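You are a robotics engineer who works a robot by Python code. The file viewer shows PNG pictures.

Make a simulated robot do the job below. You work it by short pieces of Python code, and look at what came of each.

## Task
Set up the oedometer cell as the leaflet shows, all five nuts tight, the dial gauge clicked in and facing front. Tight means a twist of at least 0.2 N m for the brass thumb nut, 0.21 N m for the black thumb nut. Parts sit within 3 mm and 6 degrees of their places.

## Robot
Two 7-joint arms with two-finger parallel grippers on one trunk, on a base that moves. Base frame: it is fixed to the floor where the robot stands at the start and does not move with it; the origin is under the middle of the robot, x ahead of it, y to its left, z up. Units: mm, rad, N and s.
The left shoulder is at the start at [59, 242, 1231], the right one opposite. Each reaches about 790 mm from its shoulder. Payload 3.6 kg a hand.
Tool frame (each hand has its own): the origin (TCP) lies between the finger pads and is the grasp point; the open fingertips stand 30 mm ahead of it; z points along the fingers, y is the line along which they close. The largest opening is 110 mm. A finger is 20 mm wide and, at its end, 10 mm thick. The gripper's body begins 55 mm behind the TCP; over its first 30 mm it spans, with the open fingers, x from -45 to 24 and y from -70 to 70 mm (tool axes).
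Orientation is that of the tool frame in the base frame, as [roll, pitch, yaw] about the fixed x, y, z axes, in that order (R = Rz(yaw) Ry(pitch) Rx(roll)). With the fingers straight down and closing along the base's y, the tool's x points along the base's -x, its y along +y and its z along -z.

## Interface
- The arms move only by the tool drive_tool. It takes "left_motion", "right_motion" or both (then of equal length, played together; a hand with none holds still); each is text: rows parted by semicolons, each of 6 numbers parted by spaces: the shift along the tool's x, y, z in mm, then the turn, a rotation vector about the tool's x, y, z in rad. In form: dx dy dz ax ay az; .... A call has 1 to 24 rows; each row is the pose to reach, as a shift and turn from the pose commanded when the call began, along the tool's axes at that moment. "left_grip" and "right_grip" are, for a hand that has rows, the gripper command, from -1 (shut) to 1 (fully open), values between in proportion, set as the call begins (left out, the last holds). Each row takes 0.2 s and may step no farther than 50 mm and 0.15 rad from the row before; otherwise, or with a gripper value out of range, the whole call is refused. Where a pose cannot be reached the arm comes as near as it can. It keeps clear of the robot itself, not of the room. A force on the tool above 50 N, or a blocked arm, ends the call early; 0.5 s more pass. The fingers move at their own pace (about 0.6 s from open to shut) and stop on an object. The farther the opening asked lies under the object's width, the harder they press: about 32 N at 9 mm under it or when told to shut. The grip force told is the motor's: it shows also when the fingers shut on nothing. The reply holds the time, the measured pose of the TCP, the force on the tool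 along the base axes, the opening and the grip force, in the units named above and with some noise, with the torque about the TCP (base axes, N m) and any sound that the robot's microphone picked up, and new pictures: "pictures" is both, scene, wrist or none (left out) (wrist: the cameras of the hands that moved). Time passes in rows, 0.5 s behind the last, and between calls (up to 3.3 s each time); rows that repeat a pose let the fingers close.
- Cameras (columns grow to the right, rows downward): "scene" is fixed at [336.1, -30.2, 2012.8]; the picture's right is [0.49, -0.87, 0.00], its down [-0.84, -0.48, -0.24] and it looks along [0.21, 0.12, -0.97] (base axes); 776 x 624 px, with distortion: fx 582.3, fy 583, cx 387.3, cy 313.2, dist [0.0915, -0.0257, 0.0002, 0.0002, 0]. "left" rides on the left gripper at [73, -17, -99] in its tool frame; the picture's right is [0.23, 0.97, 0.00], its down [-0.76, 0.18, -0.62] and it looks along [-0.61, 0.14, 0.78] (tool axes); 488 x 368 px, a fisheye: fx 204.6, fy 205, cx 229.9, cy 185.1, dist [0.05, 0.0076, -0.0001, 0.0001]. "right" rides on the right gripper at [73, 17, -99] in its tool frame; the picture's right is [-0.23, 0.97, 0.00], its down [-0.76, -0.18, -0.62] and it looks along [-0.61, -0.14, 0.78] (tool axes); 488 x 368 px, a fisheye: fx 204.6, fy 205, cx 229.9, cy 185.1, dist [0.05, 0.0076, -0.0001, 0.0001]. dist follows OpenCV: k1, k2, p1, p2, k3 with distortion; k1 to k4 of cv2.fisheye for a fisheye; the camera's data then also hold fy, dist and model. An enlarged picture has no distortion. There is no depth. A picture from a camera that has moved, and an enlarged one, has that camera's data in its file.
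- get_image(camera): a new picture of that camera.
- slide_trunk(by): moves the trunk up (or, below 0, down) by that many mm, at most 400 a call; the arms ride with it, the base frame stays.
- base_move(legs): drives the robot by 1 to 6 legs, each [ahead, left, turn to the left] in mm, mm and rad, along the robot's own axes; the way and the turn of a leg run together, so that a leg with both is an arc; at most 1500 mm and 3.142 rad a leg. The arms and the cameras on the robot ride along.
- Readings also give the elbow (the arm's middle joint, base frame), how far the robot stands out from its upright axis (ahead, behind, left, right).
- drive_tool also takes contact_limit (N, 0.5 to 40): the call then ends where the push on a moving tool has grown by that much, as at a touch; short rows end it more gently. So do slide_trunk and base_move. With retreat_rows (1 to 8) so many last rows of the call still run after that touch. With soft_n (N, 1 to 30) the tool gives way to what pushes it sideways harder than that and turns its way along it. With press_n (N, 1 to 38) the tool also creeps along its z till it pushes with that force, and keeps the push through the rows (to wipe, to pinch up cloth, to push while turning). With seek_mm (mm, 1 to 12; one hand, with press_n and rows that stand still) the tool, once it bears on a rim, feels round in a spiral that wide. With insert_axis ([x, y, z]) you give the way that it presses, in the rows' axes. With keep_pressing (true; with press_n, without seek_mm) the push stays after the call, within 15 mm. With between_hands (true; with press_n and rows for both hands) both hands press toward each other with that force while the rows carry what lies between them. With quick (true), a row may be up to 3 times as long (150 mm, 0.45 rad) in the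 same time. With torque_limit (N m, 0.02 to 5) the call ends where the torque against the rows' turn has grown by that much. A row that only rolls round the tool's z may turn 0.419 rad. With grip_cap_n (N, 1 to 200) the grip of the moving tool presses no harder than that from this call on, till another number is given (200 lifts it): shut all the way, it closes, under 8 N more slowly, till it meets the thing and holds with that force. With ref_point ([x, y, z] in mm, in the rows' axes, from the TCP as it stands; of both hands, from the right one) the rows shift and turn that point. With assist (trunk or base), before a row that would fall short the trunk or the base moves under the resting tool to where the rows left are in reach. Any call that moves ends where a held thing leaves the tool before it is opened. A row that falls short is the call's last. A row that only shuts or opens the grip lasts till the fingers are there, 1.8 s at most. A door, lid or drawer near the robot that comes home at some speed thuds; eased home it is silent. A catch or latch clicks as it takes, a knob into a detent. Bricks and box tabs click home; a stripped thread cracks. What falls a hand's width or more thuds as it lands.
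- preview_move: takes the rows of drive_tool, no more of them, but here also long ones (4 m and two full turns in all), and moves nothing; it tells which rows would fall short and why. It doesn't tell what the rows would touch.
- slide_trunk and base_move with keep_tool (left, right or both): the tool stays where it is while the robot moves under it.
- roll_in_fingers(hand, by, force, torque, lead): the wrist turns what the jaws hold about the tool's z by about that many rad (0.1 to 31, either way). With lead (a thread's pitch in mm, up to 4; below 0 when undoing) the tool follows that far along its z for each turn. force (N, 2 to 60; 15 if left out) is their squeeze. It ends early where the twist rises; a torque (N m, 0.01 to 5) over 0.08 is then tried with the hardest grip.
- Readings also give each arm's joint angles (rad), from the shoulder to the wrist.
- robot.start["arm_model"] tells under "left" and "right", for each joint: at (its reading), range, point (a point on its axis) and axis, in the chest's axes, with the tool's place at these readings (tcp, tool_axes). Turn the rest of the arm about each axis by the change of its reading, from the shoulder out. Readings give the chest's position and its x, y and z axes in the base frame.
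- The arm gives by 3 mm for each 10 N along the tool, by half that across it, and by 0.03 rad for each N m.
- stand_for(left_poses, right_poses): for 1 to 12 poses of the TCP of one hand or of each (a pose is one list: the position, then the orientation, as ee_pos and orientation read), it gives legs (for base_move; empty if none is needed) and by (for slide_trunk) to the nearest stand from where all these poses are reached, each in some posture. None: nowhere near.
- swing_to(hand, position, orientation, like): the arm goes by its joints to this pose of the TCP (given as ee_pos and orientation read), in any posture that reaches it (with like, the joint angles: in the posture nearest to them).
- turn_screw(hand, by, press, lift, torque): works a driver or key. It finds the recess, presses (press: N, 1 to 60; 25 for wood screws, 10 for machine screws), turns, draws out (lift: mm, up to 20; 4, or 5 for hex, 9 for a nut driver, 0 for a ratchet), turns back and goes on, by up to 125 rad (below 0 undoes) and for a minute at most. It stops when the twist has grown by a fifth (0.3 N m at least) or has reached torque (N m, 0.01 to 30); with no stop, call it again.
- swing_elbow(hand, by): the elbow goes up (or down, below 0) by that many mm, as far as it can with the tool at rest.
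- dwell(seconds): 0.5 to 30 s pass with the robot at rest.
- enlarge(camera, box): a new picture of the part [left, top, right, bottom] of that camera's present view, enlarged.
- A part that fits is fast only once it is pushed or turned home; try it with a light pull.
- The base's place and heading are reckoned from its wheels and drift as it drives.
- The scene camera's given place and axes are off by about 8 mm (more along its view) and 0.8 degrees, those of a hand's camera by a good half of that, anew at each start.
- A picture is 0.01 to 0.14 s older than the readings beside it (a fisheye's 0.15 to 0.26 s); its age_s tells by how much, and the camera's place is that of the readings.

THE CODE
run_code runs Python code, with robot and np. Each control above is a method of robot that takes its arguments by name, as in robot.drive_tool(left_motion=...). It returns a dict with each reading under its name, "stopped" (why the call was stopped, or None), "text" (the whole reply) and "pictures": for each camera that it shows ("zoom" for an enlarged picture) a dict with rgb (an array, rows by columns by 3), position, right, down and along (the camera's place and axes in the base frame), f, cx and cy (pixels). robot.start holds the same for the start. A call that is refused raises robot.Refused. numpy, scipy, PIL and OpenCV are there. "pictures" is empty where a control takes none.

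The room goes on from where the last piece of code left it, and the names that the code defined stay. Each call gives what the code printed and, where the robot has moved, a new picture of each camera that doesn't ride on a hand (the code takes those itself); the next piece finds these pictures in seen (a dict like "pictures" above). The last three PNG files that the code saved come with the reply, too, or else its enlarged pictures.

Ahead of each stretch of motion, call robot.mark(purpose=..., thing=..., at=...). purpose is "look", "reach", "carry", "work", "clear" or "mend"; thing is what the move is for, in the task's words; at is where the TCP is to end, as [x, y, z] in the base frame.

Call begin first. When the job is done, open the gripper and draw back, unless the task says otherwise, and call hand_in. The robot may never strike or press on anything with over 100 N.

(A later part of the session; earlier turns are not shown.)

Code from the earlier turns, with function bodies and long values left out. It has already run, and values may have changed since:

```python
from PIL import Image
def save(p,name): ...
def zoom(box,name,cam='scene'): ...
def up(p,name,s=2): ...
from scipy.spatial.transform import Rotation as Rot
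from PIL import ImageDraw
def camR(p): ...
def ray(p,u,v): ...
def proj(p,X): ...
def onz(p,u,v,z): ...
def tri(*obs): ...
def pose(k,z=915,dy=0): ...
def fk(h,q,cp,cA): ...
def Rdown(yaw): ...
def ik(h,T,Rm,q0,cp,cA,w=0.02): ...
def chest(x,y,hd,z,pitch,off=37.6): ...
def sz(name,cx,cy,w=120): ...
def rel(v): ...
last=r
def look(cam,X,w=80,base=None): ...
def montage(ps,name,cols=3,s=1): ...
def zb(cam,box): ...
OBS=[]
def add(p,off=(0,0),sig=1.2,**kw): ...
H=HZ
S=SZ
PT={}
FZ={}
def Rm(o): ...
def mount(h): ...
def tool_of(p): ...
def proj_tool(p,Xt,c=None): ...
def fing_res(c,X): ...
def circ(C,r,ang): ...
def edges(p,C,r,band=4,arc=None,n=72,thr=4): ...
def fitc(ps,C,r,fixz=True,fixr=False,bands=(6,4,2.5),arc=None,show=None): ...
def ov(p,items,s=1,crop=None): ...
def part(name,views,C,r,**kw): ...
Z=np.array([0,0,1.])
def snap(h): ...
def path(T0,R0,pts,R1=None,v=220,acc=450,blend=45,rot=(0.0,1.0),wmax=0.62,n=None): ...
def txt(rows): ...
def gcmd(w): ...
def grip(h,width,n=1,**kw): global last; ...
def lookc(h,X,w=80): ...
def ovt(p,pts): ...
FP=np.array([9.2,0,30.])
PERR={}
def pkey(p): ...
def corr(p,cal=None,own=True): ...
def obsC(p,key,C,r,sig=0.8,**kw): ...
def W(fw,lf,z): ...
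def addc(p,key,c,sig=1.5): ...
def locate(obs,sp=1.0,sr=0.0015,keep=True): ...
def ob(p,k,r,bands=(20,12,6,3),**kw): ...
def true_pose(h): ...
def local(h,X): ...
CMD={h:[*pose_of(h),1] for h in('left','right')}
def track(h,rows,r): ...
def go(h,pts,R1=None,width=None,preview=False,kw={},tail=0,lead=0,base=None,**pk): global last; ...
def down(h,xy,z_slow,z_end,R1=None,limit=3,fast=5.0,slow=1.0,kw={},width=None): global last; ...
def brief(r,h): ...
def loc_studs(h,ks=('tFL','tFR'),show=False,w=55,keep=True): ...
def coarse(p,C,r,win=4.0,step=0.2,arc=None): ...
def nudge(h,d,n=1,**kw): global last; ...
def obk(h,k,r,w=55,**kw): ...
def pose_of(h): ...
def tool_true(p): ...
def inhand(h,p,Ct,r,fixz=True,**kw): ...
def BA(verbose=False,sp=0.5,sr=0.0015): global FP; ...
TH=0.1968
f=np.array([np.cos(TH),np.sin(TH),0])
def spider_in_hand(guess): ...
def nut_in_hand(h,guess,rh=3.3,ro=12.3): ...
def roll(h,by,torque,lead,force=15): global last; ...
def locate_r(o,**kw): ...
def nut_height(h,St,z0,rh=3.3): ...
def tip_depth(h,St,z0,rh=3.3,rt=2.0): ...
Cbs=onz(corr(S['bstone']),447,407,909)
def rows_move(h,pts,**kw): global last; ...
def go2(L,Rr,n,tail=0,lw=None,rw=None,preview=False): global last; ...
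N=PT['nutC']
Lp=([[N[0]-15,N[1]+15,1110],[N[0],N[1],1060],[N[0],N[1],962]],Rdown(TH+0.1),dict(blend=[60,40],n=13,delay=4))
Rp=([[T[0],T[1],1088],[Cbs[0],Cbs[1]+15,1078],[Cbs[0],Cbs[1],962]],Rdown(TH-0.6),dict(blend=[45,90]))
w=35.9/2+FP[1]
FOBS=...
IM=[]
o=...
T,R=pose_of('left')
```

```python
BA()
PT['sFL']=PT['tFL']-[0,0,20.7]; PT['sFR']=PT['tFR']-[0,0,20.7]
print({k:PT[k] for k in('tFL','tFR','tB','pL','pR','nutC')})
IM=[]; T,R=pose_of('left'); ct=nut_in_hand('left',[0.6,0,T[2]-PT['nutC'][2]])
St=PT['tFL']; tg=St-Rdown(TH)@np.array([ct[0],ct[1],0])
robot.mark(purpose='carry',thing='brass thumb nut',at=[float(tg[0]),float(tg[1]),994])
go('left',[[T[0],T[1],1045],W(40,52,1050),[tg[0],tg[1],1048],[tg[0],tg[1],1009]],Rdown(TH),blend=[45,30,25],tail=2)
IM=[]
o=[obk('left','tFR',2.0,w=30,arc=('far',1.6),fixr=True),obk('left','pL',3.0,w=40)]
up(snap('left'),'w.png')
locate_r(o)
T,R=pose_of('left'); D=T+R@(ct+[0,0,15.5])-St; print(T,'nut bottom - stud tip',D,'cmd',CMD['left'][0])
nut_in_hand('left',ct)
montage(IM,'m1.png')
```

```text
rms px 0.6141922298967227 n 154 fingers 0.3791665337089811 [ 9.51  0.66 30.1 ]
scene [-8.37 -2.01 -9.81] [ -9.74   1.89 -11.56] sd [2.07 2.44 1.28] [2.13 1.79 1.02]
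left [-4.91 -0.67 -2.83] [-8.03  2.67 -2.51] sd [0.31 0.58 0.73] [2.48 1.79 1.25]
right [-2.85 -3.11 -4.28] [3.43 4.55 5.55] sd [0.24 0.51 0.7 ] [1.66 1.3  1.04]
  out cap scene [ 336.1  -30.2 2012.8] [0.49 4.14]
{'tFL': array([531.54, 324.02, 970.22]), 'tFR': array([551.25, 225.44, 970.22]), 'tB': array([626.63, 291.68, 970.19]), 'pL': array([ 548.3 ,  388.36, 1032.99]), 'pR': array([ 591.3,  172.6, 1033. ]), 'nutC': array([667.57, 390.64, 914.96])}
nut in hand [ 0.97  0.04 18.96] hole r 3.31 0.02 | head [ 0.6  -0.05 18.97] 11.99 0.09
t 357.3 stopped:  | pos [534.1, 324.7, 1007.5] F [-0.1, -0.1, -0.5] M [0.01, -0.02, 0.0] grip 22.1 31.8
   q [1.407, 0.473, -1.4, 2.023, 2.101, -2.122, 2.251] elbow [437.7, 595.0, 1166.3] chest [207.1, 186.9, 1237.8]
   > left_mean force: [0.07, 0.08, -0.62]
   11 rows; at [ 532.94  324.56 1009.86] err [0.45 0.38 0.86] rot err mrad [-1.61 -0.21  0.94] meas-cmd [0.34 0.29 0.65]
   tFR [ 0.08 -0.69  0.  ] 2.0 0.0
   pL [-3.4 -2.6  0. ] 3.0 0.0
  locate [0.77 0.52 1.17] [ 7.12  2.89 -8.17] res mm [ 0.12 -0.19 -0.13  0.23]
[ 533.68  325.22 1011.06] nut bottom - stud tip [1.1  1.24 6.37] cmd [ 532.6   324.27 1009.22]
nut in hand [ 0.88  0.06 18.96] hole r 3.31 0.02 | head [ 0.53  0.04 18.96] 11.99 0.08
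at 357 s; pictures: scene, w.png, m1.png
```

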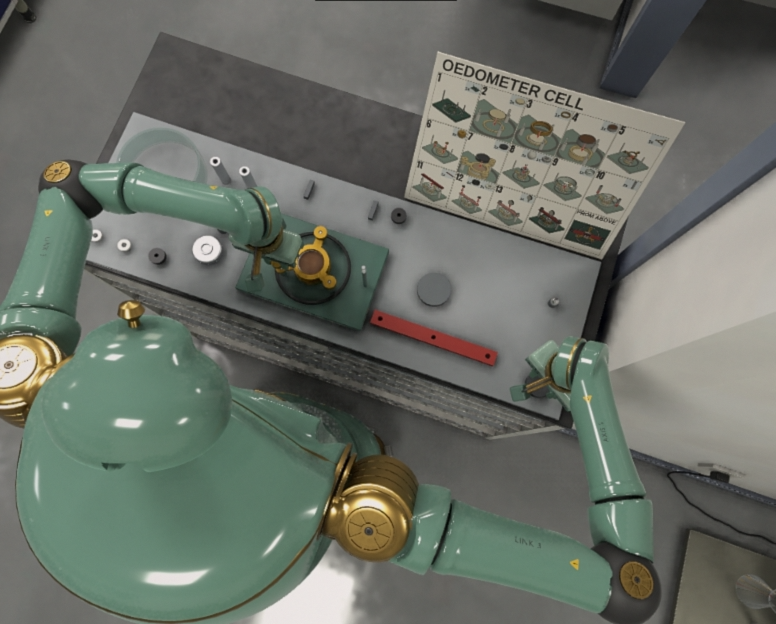

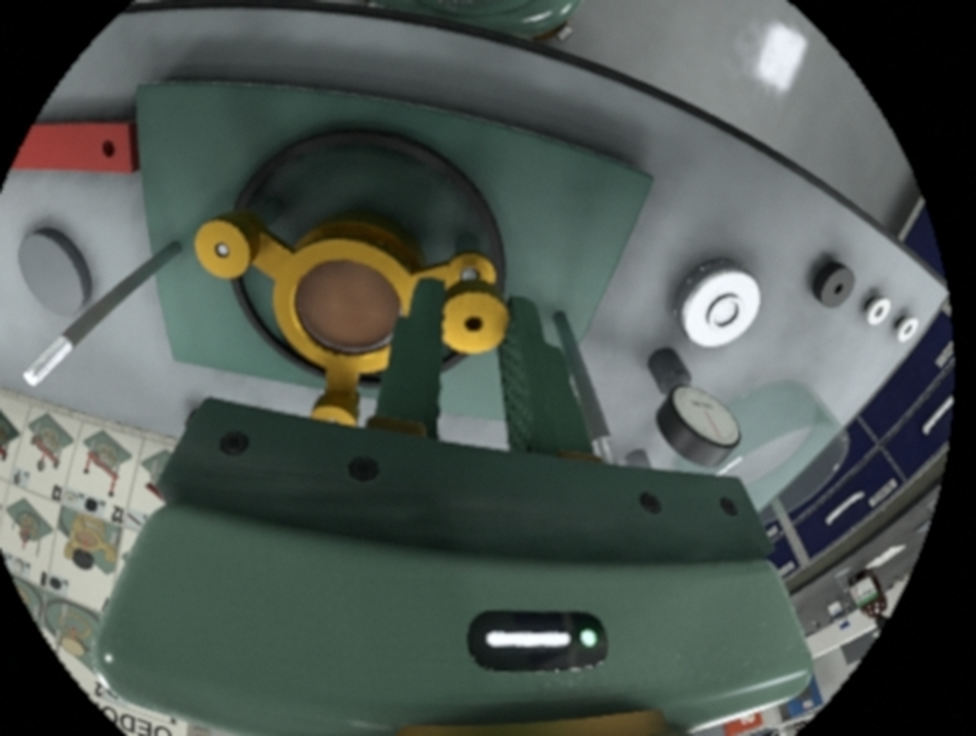

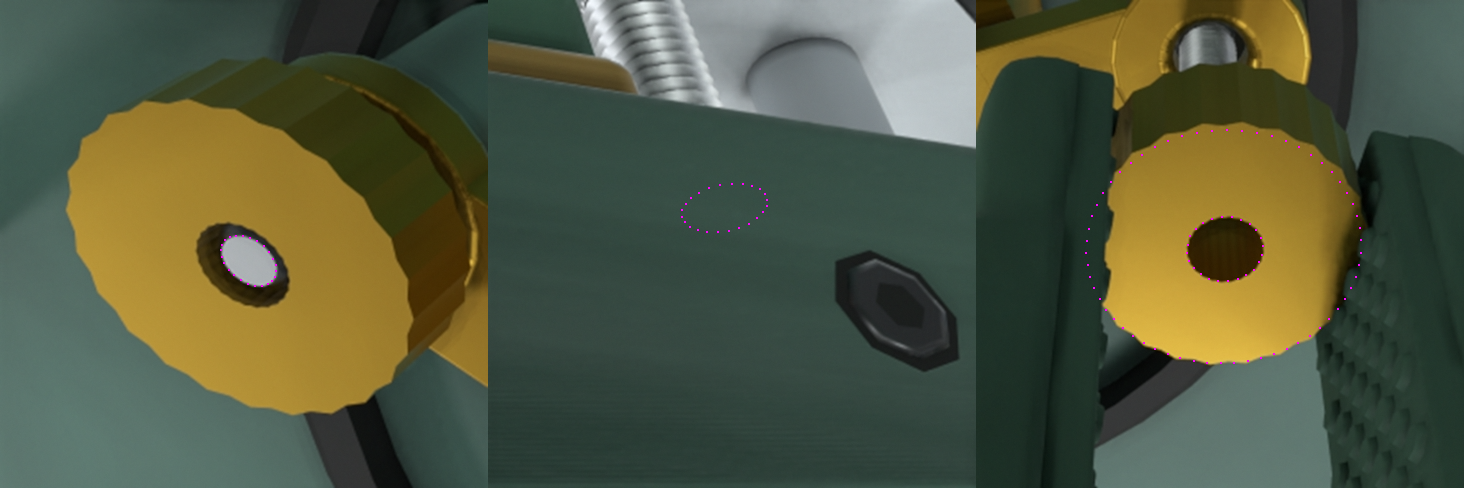

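```python
def forget(h):
    k0=pkey(snap(h)); OBS[:]=[x for x in OBS if pkey(x['p'])!=k0]; PERR.pop(k0,None)
forget('left'); IM=[]
o=[obk('left','tFR',2.0,w=30,arc=('far',1.6),fixr=True),obk('left','pR',3.0,w=40),obk('left','bar1',5.0,w=40),obk('left','bn1',4.3,w=35)]
locate_r(o)
ct=nut_in_hand('left',[0.7,0,19.4])
T,R=pose_of('left'); D=T+R@(ct+[0,0,15.5])-St; print(T,'nut bottom - stud tip',D,'cmd',CMD['left'][0])
p=lookc('left',St-[0,0,8],40); IM.append(ov(p,[(St-[0,0,d],3) for d in(4,9,14)]))
montage(IM,'m1.png')
```

```text
tFR [ 0.07 -0.69  0.  ] 2.0 0.0
   pR [ 0.21 -0.45  0.  ] 2.97 0.0
   bar1 [ 0.31 -1.07  0.  ] 5.07 0.05
   bn1 [-0.48 -1.59  0.  ] 4.22 0.03
  locate [-0.32  0.61 -0.02] [ 1.9  -2.14 -1.63] res mm [-0.04  0.01 -0.06  0.08  0.12 -0.06 -0.03 -0.03]
nut in hand [ 0.67  0.13 19.4 ] hole r 3.32 0.02 | head [ 0.25  0.08 19.4 ] 12.0 0.09
[ 532.89  325.24 1010.05] nut bottom - stud tip [0.76 1.23 4.92] cmd [ 532.6   324.27 1009.22]
at 357 s; pictures: m1.png
```

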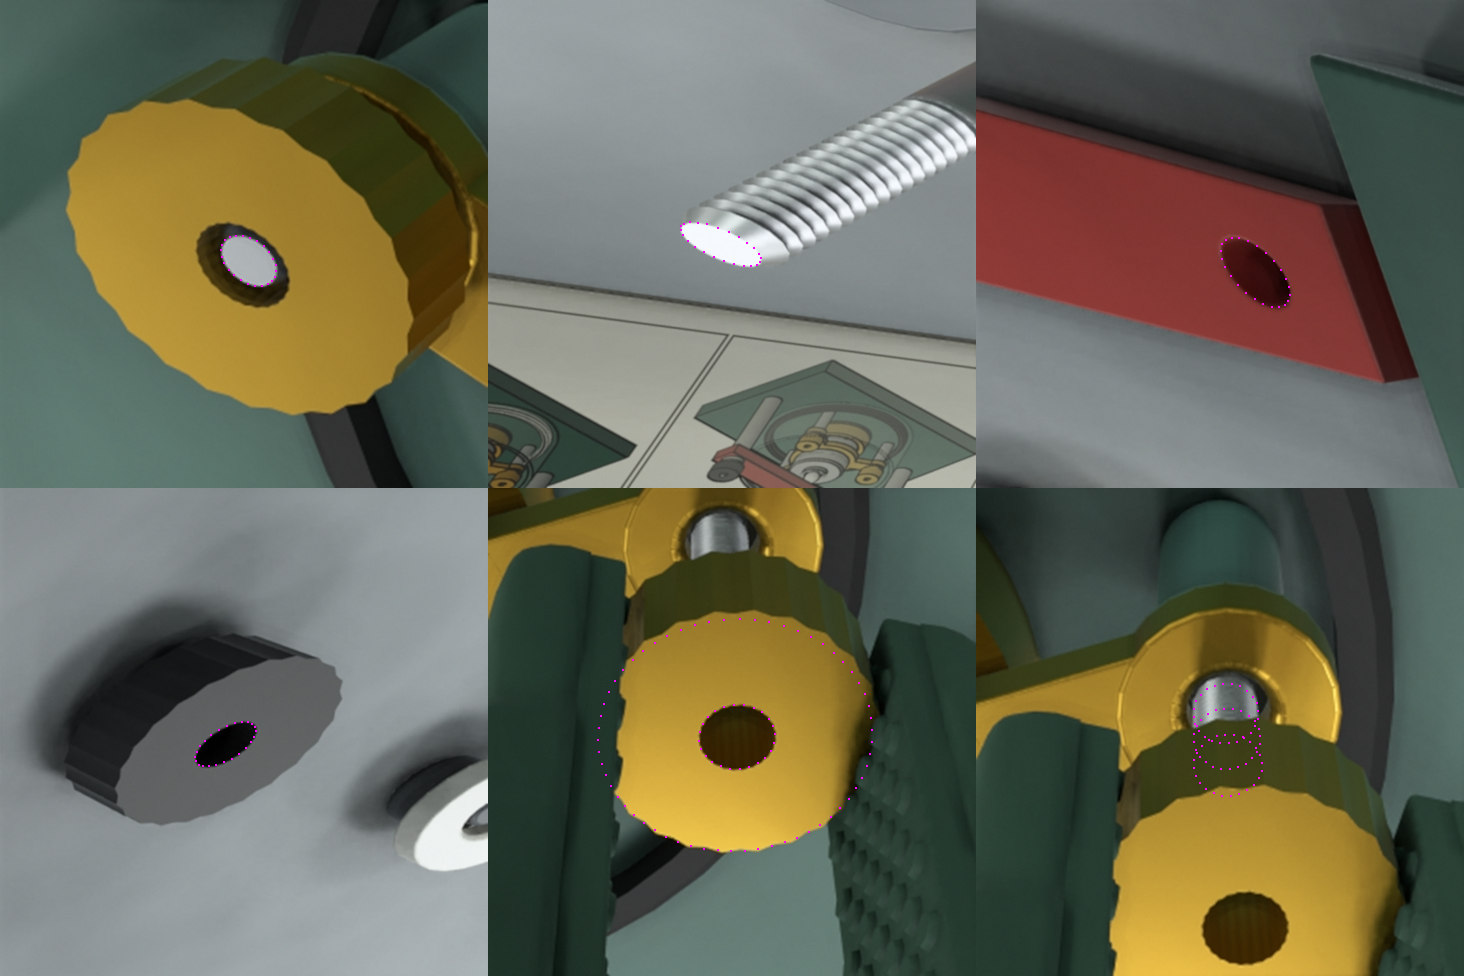

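```python
down('left',T-D,T[2]-D[2]+1.0,T[2]-D[2]-13,Rdown(TH),limit=5,fast=1.0,slow=1.0)
IM=[]
o=[obk('left','tFR',2.0,w=30,arc=('far',1.6),fixr=True),obk('left','pR',3.0,w=40),obk('left','bn1',4.3,w=35)]
locate_r(o); ct=nut_in_hand('left',ct)
T,R=pose_of('left'); print(T,'nut top - stud tip',T+R@ct-St,'cmd',CMD['left'][0])
montage(IM[-1:],'m1.png',s=1.4)
```

```text
t 361.5 stopped: stopped in row 18 (left hand): the force on the tool changed by as much as was asked; the commanded pose now l | pos [532.9, 323.6, 993.5] F [-1.1, 0.0, 1.7] M [0.08, 0.05, 0.03] grip 22.1 32.2
   q [1.372, 0.469, -1.41, 2.016, 2.051, -2.105, 2.238] elbow [435.8, 596.4, 1152.4] chest [206.6, 187.0, 1237.8]
   at [532.27 323.88 994.39] xy err [ 0.14 -0.13] rot err mrad [ 2.16 -1.83 -1.28]
   tFR [-0.09 -0.24  0.  ] 2.0 0.0
   pR [ 0.13 -0.54  0.  ] 2.99 0.02
   bn1 [0.08 0.46 0.  ] 4.24 0.03
  locate [ 0.14  0.09 -0.22] [-0.29 -0.06  0.99] res mm [ 0.    0.02 -0.   -0.01  0.   -0.01]
nut in hand [ 0.7   0.06 19.4 ] hole r 3.32 0.02 | head [ 0.44  0.06 19.4 ] 12.1 0.09
[532.39 324.01 994.16] nut top - stud tip [ 0.18 -0.06  4.54] cmd [531.93 323.21 994.4 ]
at 362 s; pictures: scene, m1.png
```

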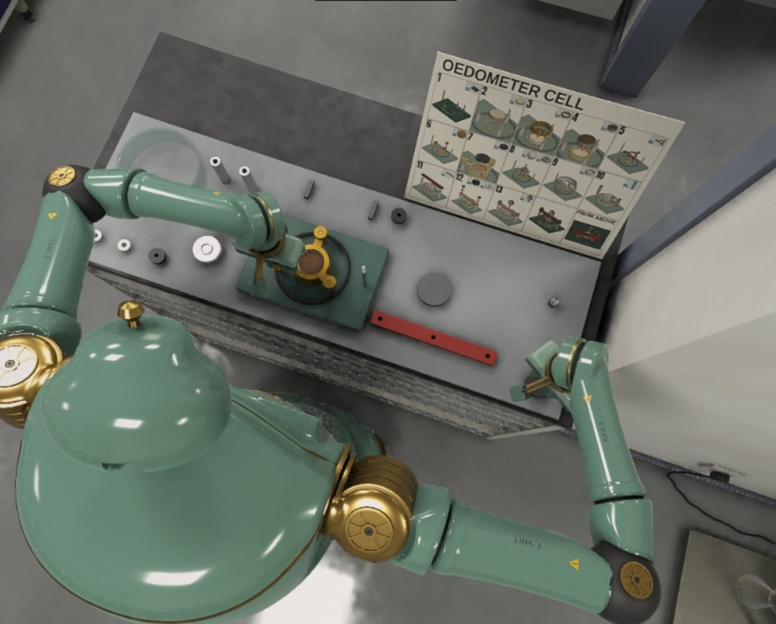

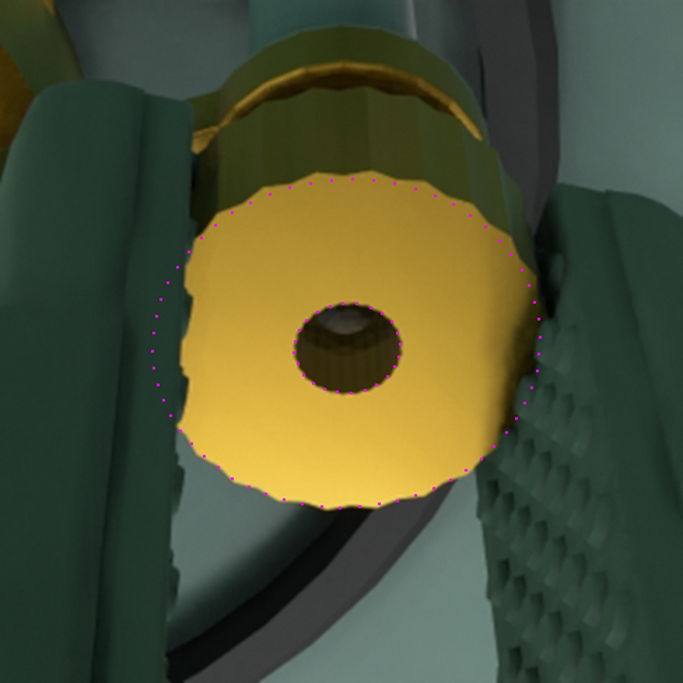

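```python
robot.mark(purpose='work',thing='brass thumb nut',at=[float(St[0]),float(St[1]),990])
r=roll('left',31,0.28,1.0,force=22)
IM=[]; tip_depth('left',St,St[2]+1.5)
montage(IM,'m1.png',s=1.4)
```

```text
t 425.9 stopped:  | pos [532.5, 324.7, 990.7] F [1.0, 0.0, -0.3] M [0.0, 0.04, -0.02] grip 35.3 0.2
   q [1.332, 0.473, -1.374, 2.019, 2.049, -2.129, -3.012] elbow [430.9, 595.3, 1142.6] chest [207.0, 186.9, 1237.4]
   > left_mean force: [-0.5, -0.32, -0.62]
   > fingers rolled: 24.086
   > strokes: 8
   at [529.52 323.35 990.74] yaw-TH [-0.01  0.01  1.03]
hole [529.4  322.81 971.72] 3.28 tip depth 1.19 lateral [-0.  0.]
at 426 s; pictures: scene, m1.png
```

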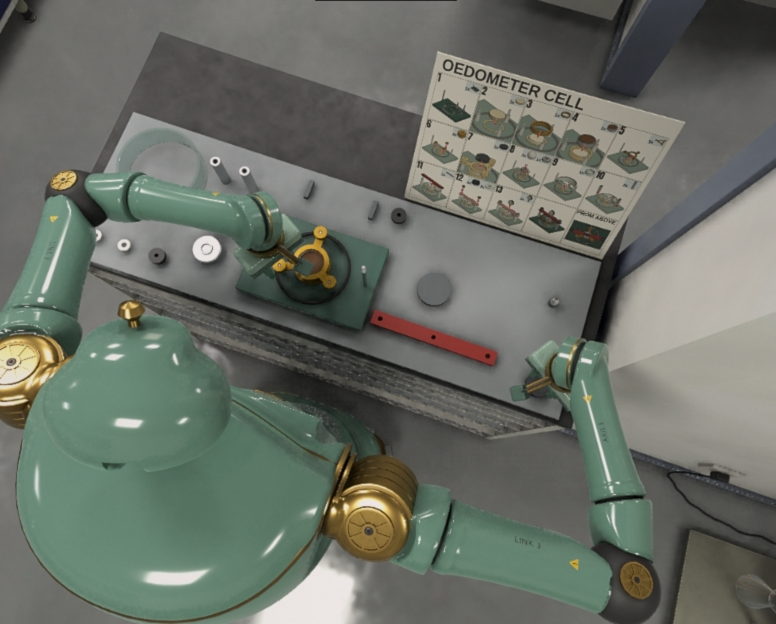

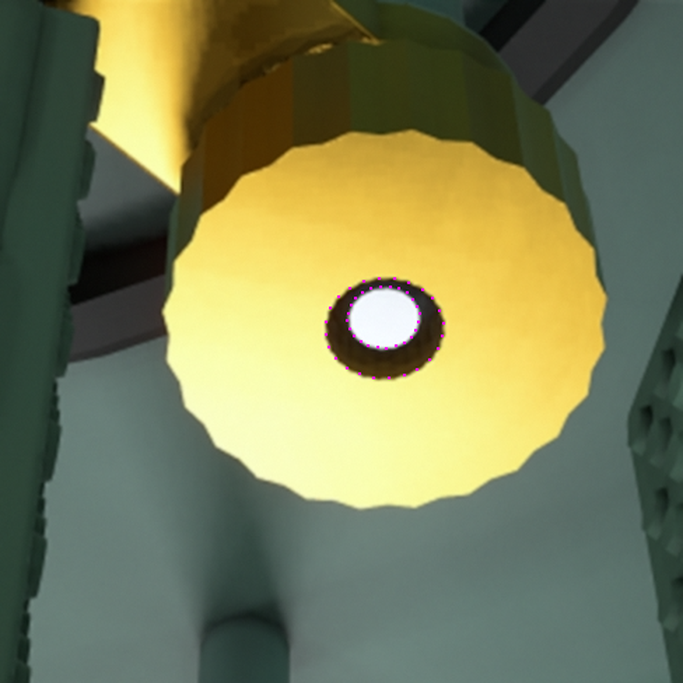

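```python
r=roll('left',12,0.28,1.0,force=22)
IM=[]; tip_depth('left',St,St[2]+1.0)
montage(IM,'m1.png',s=1.4)
```

```text
t 445.1 stopped: the twist at the wrist rose to the torque asked for | pos [532.8, 324.8, 991.2] F [-0.1, 0.2, 0.7] M [0.01, -0.01, 0.03] grip 35.4 0.1
   q [1.653, 0.475, -1.724, 2.018, 2.007, -1.71, -0.815] elbow [442.3, 595.9, 1224.2] chest [207.0, 186.9, 1237.4]
   > left_mean force: [0.33, 0.22, 0.03]
   > fingers rolled: 1.658
   > strokes: 3
   > stopped: the twist at the wrist rose to the torque asked for
   at [531.91 322.98 991.74] yaw-TH [-0.01 -0.01 -2.89]
hole [531.43 323.08 971.22] 3.31 tip depth 0.97 lateral [ 0. -0.]
at 445 s; pictures: scene, m1.png
```

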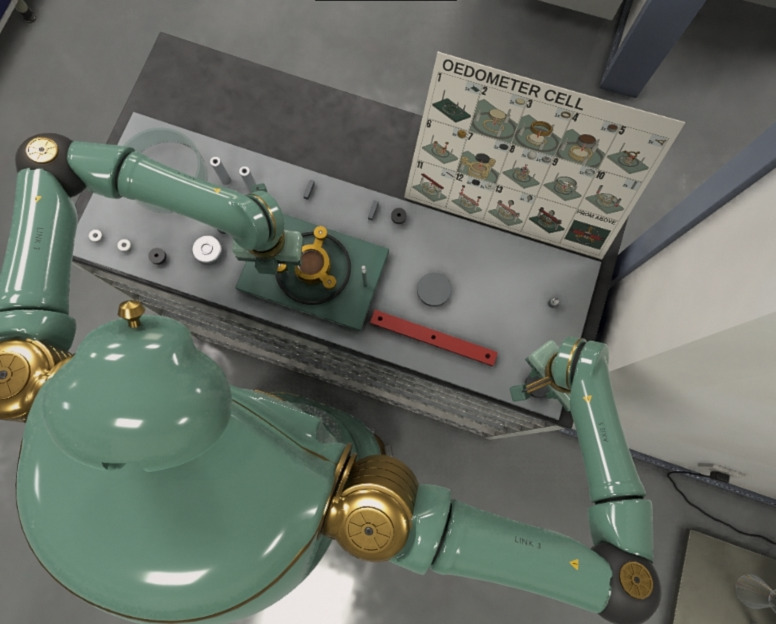

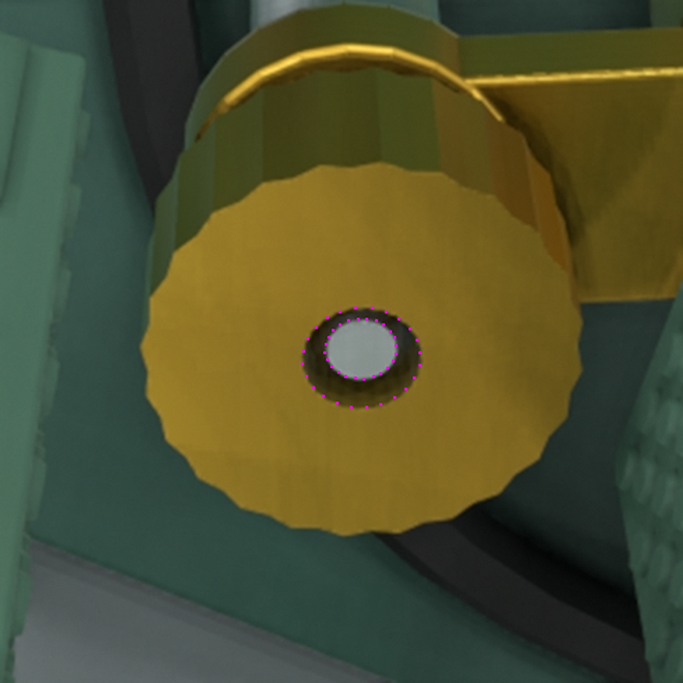

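```python
Gc,e=tri((corr(S['gauge']),339,230),(corr(H['l0a']),192,352)); print('dial face centre',Gc,e,rel(Gc))
def vcirc(C,r,n,ang=np.linspace(0,2*np.pi,60,endpoint=False)):
    u=np.cross(Z,n); u/=np.linalg.norm(u); return C+r*np.outer(np.cos(ang),u)+r*np.outer(np.sin(ang),Z)
def ovp(p,P,s=1):
    q=corr(p); im=Image.fromarray(p['rgb']).resize((int(p['rgb'].shape[1]*s),int(p['rgb'].shape[0]*s)),Image.LANCZOS); d=ImageDraw.Draw(im)
    for u,v in (proj(q,P)+.5)*s-.5: d.rectangle([u-.5,v-.5,u+.5,v+.5],fill=(255,0,255))
    return np.array(im)
pg=lookc('left',Gc,110)
Pg=np.vstack([vcirc(Gc,28,f),vcirc(Gc+18*f,28,f)])
print('cap',PT['cap'],rel(PT['cap']))
montage([ovp(S['gauge'],Pg),ovp(H['l0a'],Pg,1.28),ovp(pg,Pg,1.28)],'m1.png')
pb=lookc('right',Cbs,110); up(snap('right'),'w.png')
IM=[]; o=[obk('right','bar2',4.7,w=40)] if False else []
cb=fitc([pb,H['rb1'],S['bst2'],H['r0a']],Cbs,24.3,fixz=False,arc=('far',1.7),bands=(10,6,3,2)); print('bstone top',cb)
cb2=fitc([pb,H['rb1'],H['r0a']],[cb[0][0],cb[0][1],900.5],cb[1],fixz=False,fixr=True,arc=('near',1.2),bands=(8,4,2)); print('bottom',cb2)
montage([ov(p,[cb[:2],cb2[:2]]) for p in (pb,H['rb1'],H['r0a'])],'m2.png')
```

```text
dial face centre [544.93 484.72 958.62] [0.26, 0.26] [ 14.88 205.24 958.62]
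cap [497.48 484.28 917.28] [-31.75 214.09 917.28]
bstone top (array([ 592.83, -210.9 ,  909.18]), 24.495115812379428, 0.17)
bottom (array([ 592.  , -210.59,  898.89]), 24.495115812379428, 0.06)
at 445 s; pictures: w.png, m2.png
```

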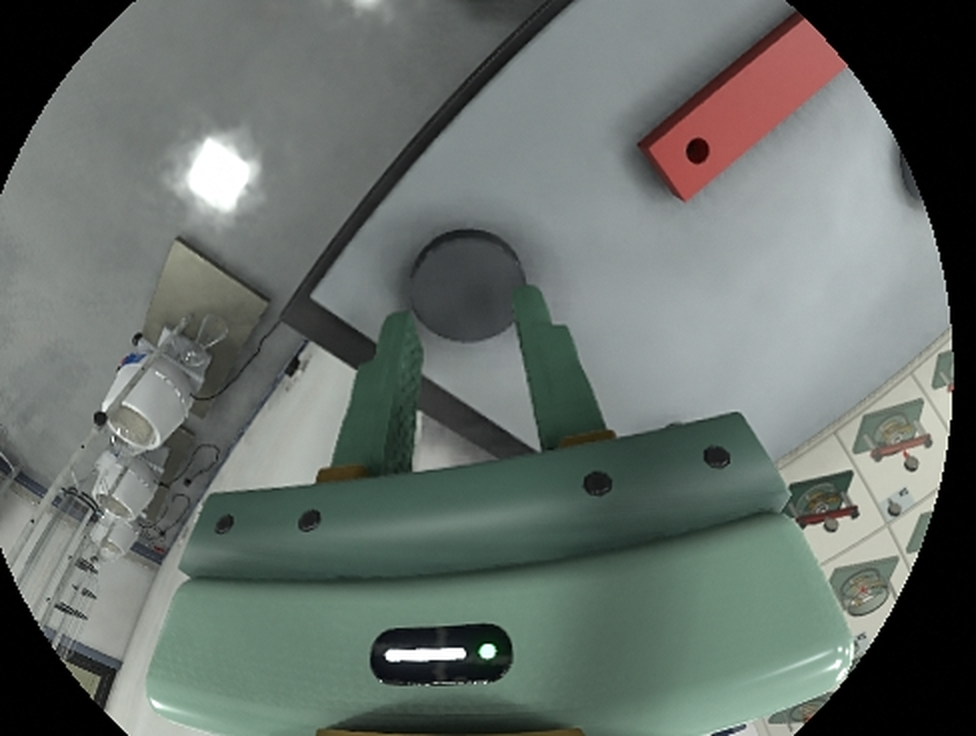

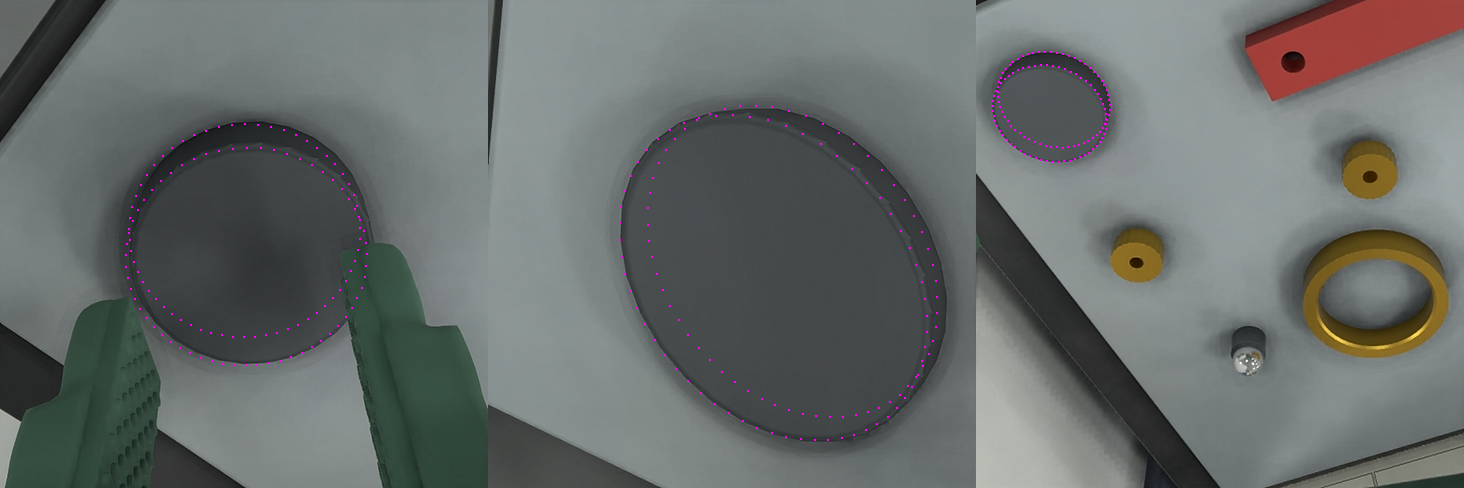

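View /workdir/runs/start0/m1.png

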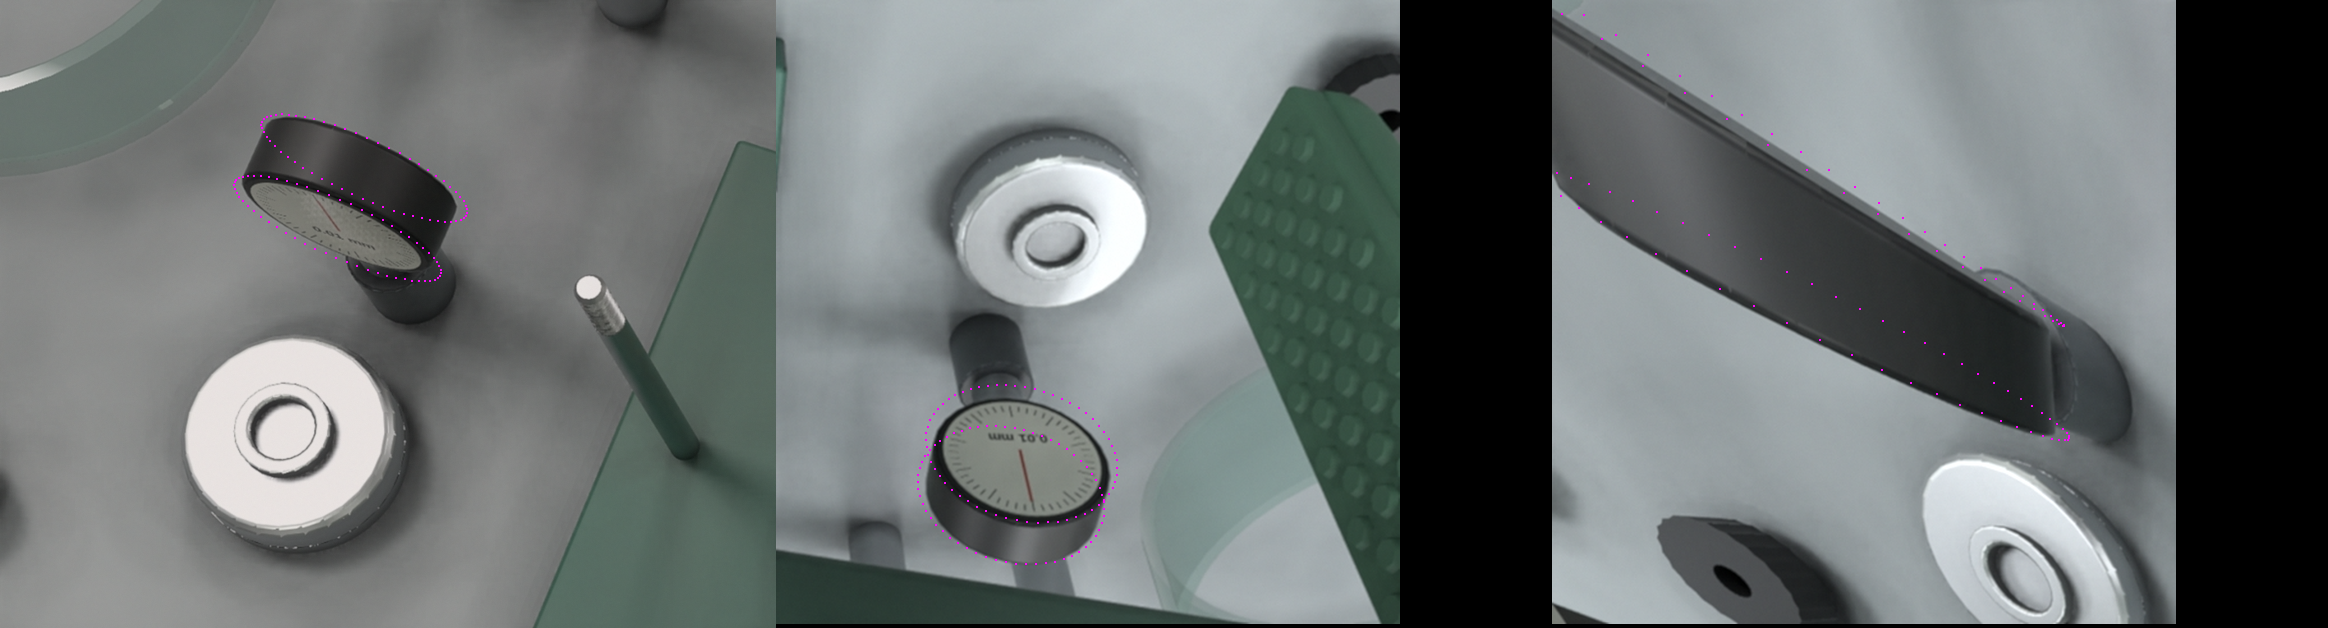

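```python
c1=fitc([pb],cb[0],24.5,fixr=True,arc=('far',0.9),bands=(6,3,2)); c2=fitc([pb],[*cb[0][:2],899.5],24.5,fixr=True,arc=('near',1.2),bands=(6,3,2)); print(c1,c2)
Tm=pose_of('right')[0]; tg=(c1[0]+c2[0])/2; tg[2]=935.0; print(Tm,CMD['right'][0],last['right_ee_pos'])
tgR=tg+(CMD['right'][0]-Tm)*[1,1,0]
T=CMD['left'][0]; Cp=PT['cap']; YC=TH-np.pi+0.15
Lp=([[T[0],T[1],1090],[Cp[0]-3,Cp[1],1085],[Cp[0],Cp[1],968]],Rdown(YC),dict(blend=[35,50]))
Rp=([tgR],Rdown(TH-0.6),dict(n=5,delay=4))
go2(Lp,Rp,12,2,preview=True)
robot.mark(purpose='reach',thing='top porous stone',at=tg.tolist())
go2(Lp,Rp,12,2,lw=62,rw=62)
grip('right',0,grip_cap_n=18)
T,R=pose_of('right'); pz=lookc('right',T+[0,0,-26],110)
ctb,c,rr=inhand('right',pz,[0,0,T[2]-909.2],24.5,fixr=True,arc=('far',1.3),bands=(10,5,2))
montage([ov(pz,[(c,rr)])],'m1.png',s=1.4); up(snap('left'),'w.png')
```

```text
(array([ 592.98, -209.75,  909.18]), 24.5, 0.06) (array([ 592.03, -211.04,  899.5 ]), 24.5, 0.16)
[ 592.05 -210.66  961.69] [ 592.13 -210.5   961.84] [591.5, -212.7, 961.5]
every row is in reach
t 448.1 stopped:  | pos [496.4, 484.4, 968.9] F [-0.2, 0.1, -0.1] M [0.0, -0.01, -0.02] grip 61.7 0.0
   q [1.525, 1.011, -1.67, 2.178, 1.904, -1.721, -1.269] elbow [318.2, 708.1, 1208.2] chest [207.0, 187.0, 1237.4]
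   > left_mean force: [0.24, -0.36, -0.48]
   left at [495.88 485.75 968.34] err [-1.6   1.48  0.34] rot [-0.25  3.62  4.32]
t 448.1 stopped:  | pos [592.2, -212.5, 935.6] F [-0.4, -0.7, -0.1] M [0.0, 0.01, 0.02] grip 62.3 0.2
   q [2.105, 1.567, -2.37, 1.984, -2.149, 1.468, -2.531] elbow [355.8, -347.1, 1226.6] chest [207.0, 187.0, 1237.4]
   > right_mean force: [0.21, -0.17, 0.29]
   right at [ 593.01 -211.96  936.46] err [ 0.42 -1.72  1.46] rot [-2.32  5.6  -1.45]
t 449.4 stopped:  | pos [591.8, -212.7, 935.1] F [1.2, -0.5, 1.3] M [-0.05, -0.03, 0.02] grip 47.3 15.5
   q [2.101, 1.573, -2.368, 1.988, -2.15, 1.463, -2.529] elbow [356.3, -348.8, 1227.3] chest [206.9, 187.0, 1237.4]
   > right_mean force: [0.17, 0.04, 0.47]
  in hand [-0.87 -0.44 26.15] r 24.5 0.06
at 449 s; pictures: scene, m1.png, w.png
```

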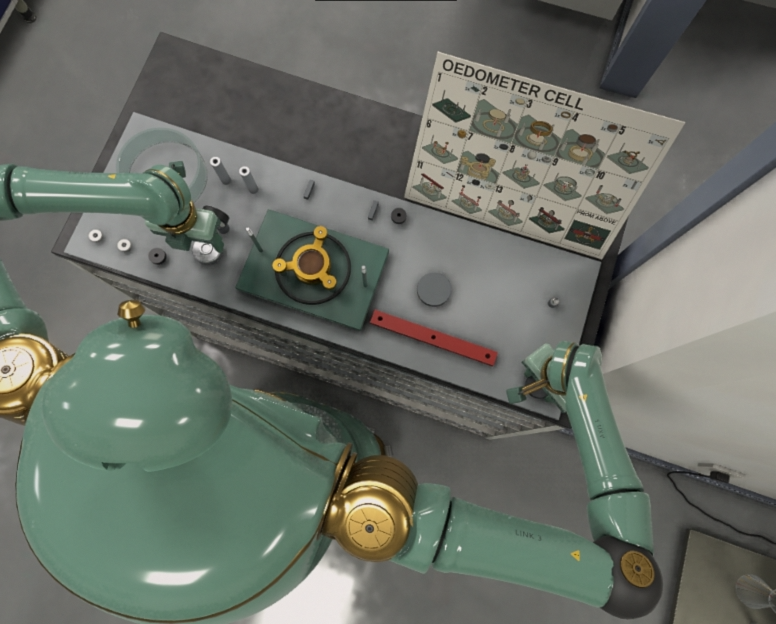

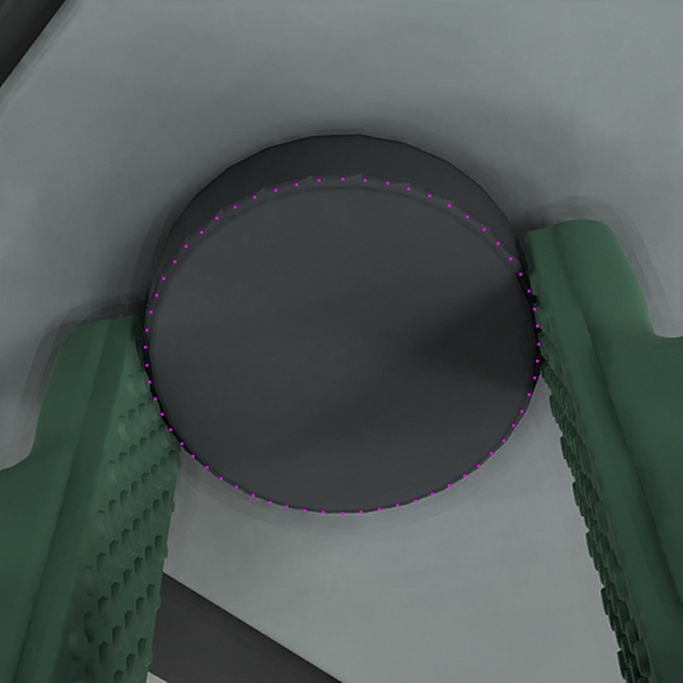

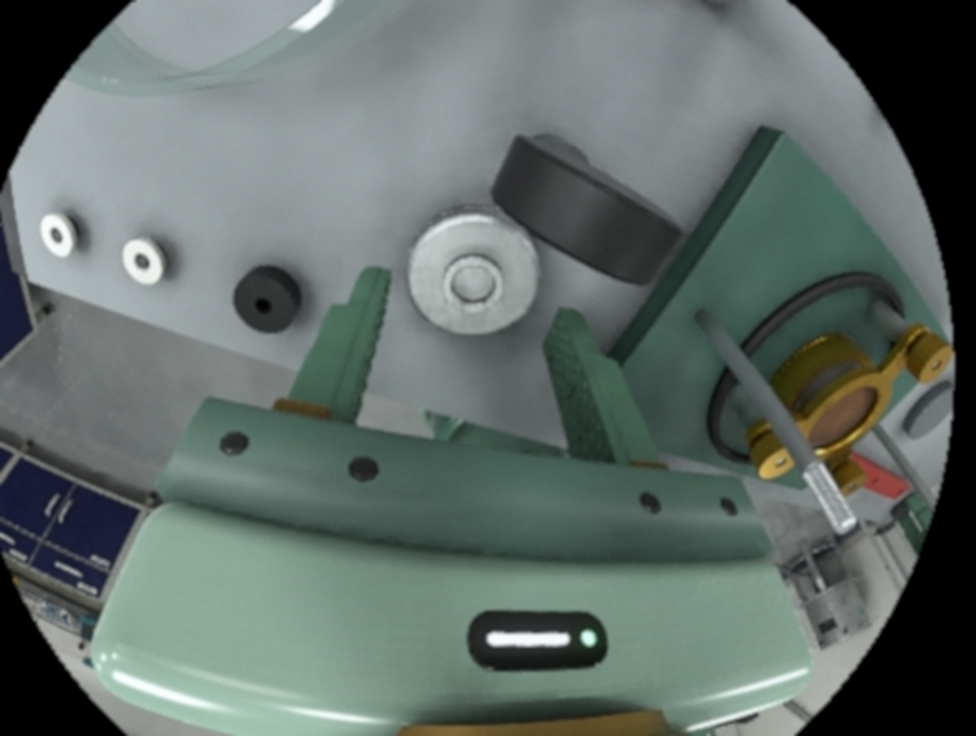

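```python
Cc=(PT['tFL']+PT['tFR']+PT['tB'])/3; cell0=np.array([Cc[0],Cc[1],0]); print(Cc)
T,_=pose_of('right')
robot.mark(purpose='carry',thing='top porous stone',at=W(0,0,985).tolist())
go('right',[[T[0],T[1],1088],W(0,0,1092),W(0,0,1001)],Rdown(TH),blend=[100,35],tail=2)
def tipo(h,k): return obk(h,k,2.0,w=30,arc=('far',1.6),fixr=True)
IM=[]
o=[tipo('right','tFL'),tipo('right','tFR'),obk('right','pL',3.0,w=40)]
locate_r(o)
T,R=pose_of('right'); pz=lookc('right',T+[0,0,-32],130)
ctb,c,rr=inhand('right',pz,[-0.4,-0.2,25.5],24.5,fixr=True,arc=('far',1.3),bands=(6,4,2))
ct2,c2,_=inhand('right',pz,ctb+[0,0,9],24.5,fixr=True,arc=('near',1.0),bands=(6,4,2))
ci=fitc([pz],W(0,0,955.5),35,arc=('near',0.45),fixr=True,bands=(6,3,2)); print('clamp ring',ci)
print(T,'stone - centre',c-Cc)
montage(IM+[ov(pz,[(c,rr),(c2,rr),ci[:2]])],'m1.png',cols=2)
```

```text
[569.81 280.38 970.21]
t 453.8 stopped:  | pos [570.4, 280.4, 1000.5] F [0.5, 0.5, -0.5] M [-0.02, 0.0, 0.01] grip 47.3 15.6
   q [1.761, 0.136, -1.81, 1.684, -1.986, 1.592, -2.091] elbow [578.7, -4.8, 1254.0] chest [209.0, 186.8, 1238.1]
   > right_mean force: [0.37, 0.33, -0.66]
   21 rows; at [ 569.89  281.3  1000.5 ] err [ 0.08  0.92 -0.5 ] rot err mrad [ 0.4  -2.67  0.71] meas-cmd [ 0.06  0.69 -0.37]
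   tFL [0.9  0.46 0.  ] 2.0 0.02
   tFR [1.06 0.31 0.  ] 2.0 0.01
   pL [0.95 0.84 0.  ] 2.98 0.01
  locate [-0.78 -0.37 -0.24] [ 0.1   0.56 -0.91] res mm [ 0.02  0.   -0.02 -0.02 -0.01  0.01]
  in hand [-0.52 -0.34 25.5 ] r 24.5 0.07
  in hand [ 0.9  -0.16 34.5 ] r 24.5 0.06
clamp ring (array([570.23, 280.96, 955.5 ]), 35.0, 0.01)
[ 569.05  280.87 1000.22] stone - centre [-0.13  0.28  4.51]
at 454 s; pictures: scene, m1.png
```

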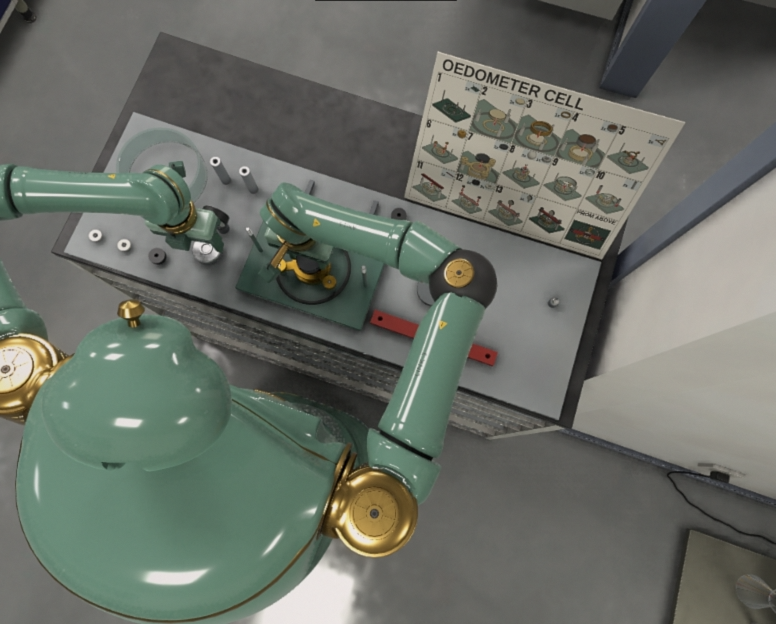

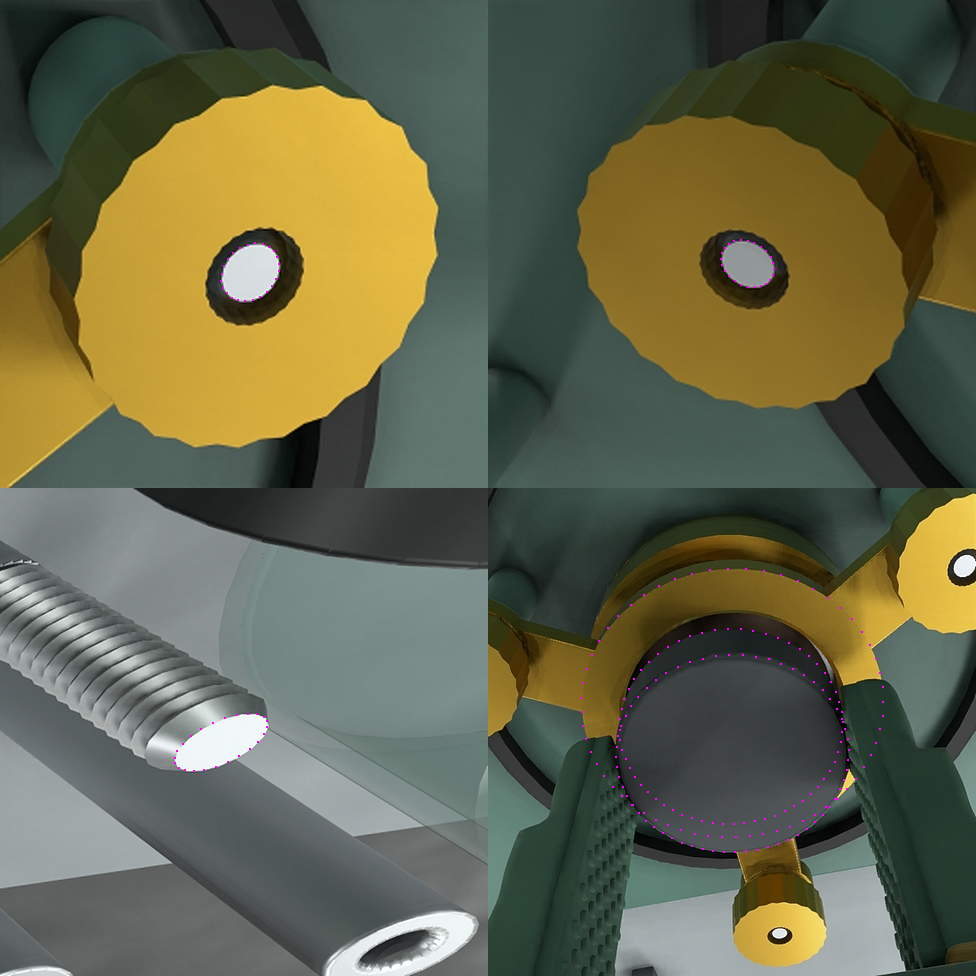

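```python
down('right',T+[1.0,-0.15,0],993,980,Rdown(TH),limit=3.5,fast=2.5,slow=1.0)
IM=[]
o=[tipo('right','tFL'),tipo('right','tFR'),obk('right','pL',3.0,w=40)]
locate_r(o)
T,R=pose_of('right'); pz=lookc('right',T+[0,0,-28],130)
ctb,c,rr=inhand('right',pz,ctb,24.5,fixr=True,arc=('far',1.3),bands=(6,4,2))
print(T,'stone - centre',c-Cc)
pl=lookc('left',W(0,0,958),60)
montage([ov(pz,[(c,rr)]),pl],'m1.png',cols=2,s=1.4)
```

```text
t 456.7 stopped: stopped in row 12 (right hand): the force on the tool changed by as much as was asked; the commanded pose now  | pos [571.1, 280.0, 985.8] F [1.4, 1.1, -1.2] M [0.03, -0.07, -0.03] grip 47.3 15.2
   q [1.737, 0.134, -1.827, 1.677, -2.004, 1.569, -2.08] elbow [581.4, -0.8, 1246.0] chest [209.1, 186.8, 1238.1]
   at [569.66 280.84 986.75] xy err [-0.39  0.12] rot err mrad [ 3.6  -3.44 -0.34]
   tFL [-0.34  0.38  0.  ] 2.0 0.01
   tFR [-0.33  0.21  0.  ] 2.0 0.0
   pL [0.06 1.23 0.  ] 3.0 0.0
  locate [ 0.47 -0.15 -0.36] [-1.15  0.03 -0.19] res mm [ 0.07  0.01 -0.05  0.03 -0.02 -0.02]
  in hand [-0.56 -0.24 25.5 ] r 24.5 0.07
[570.13 280.56 986.39] stone - centre [ 1.01  0.12 -9.31]
at 457 s; pictures: scene, m1.png
```

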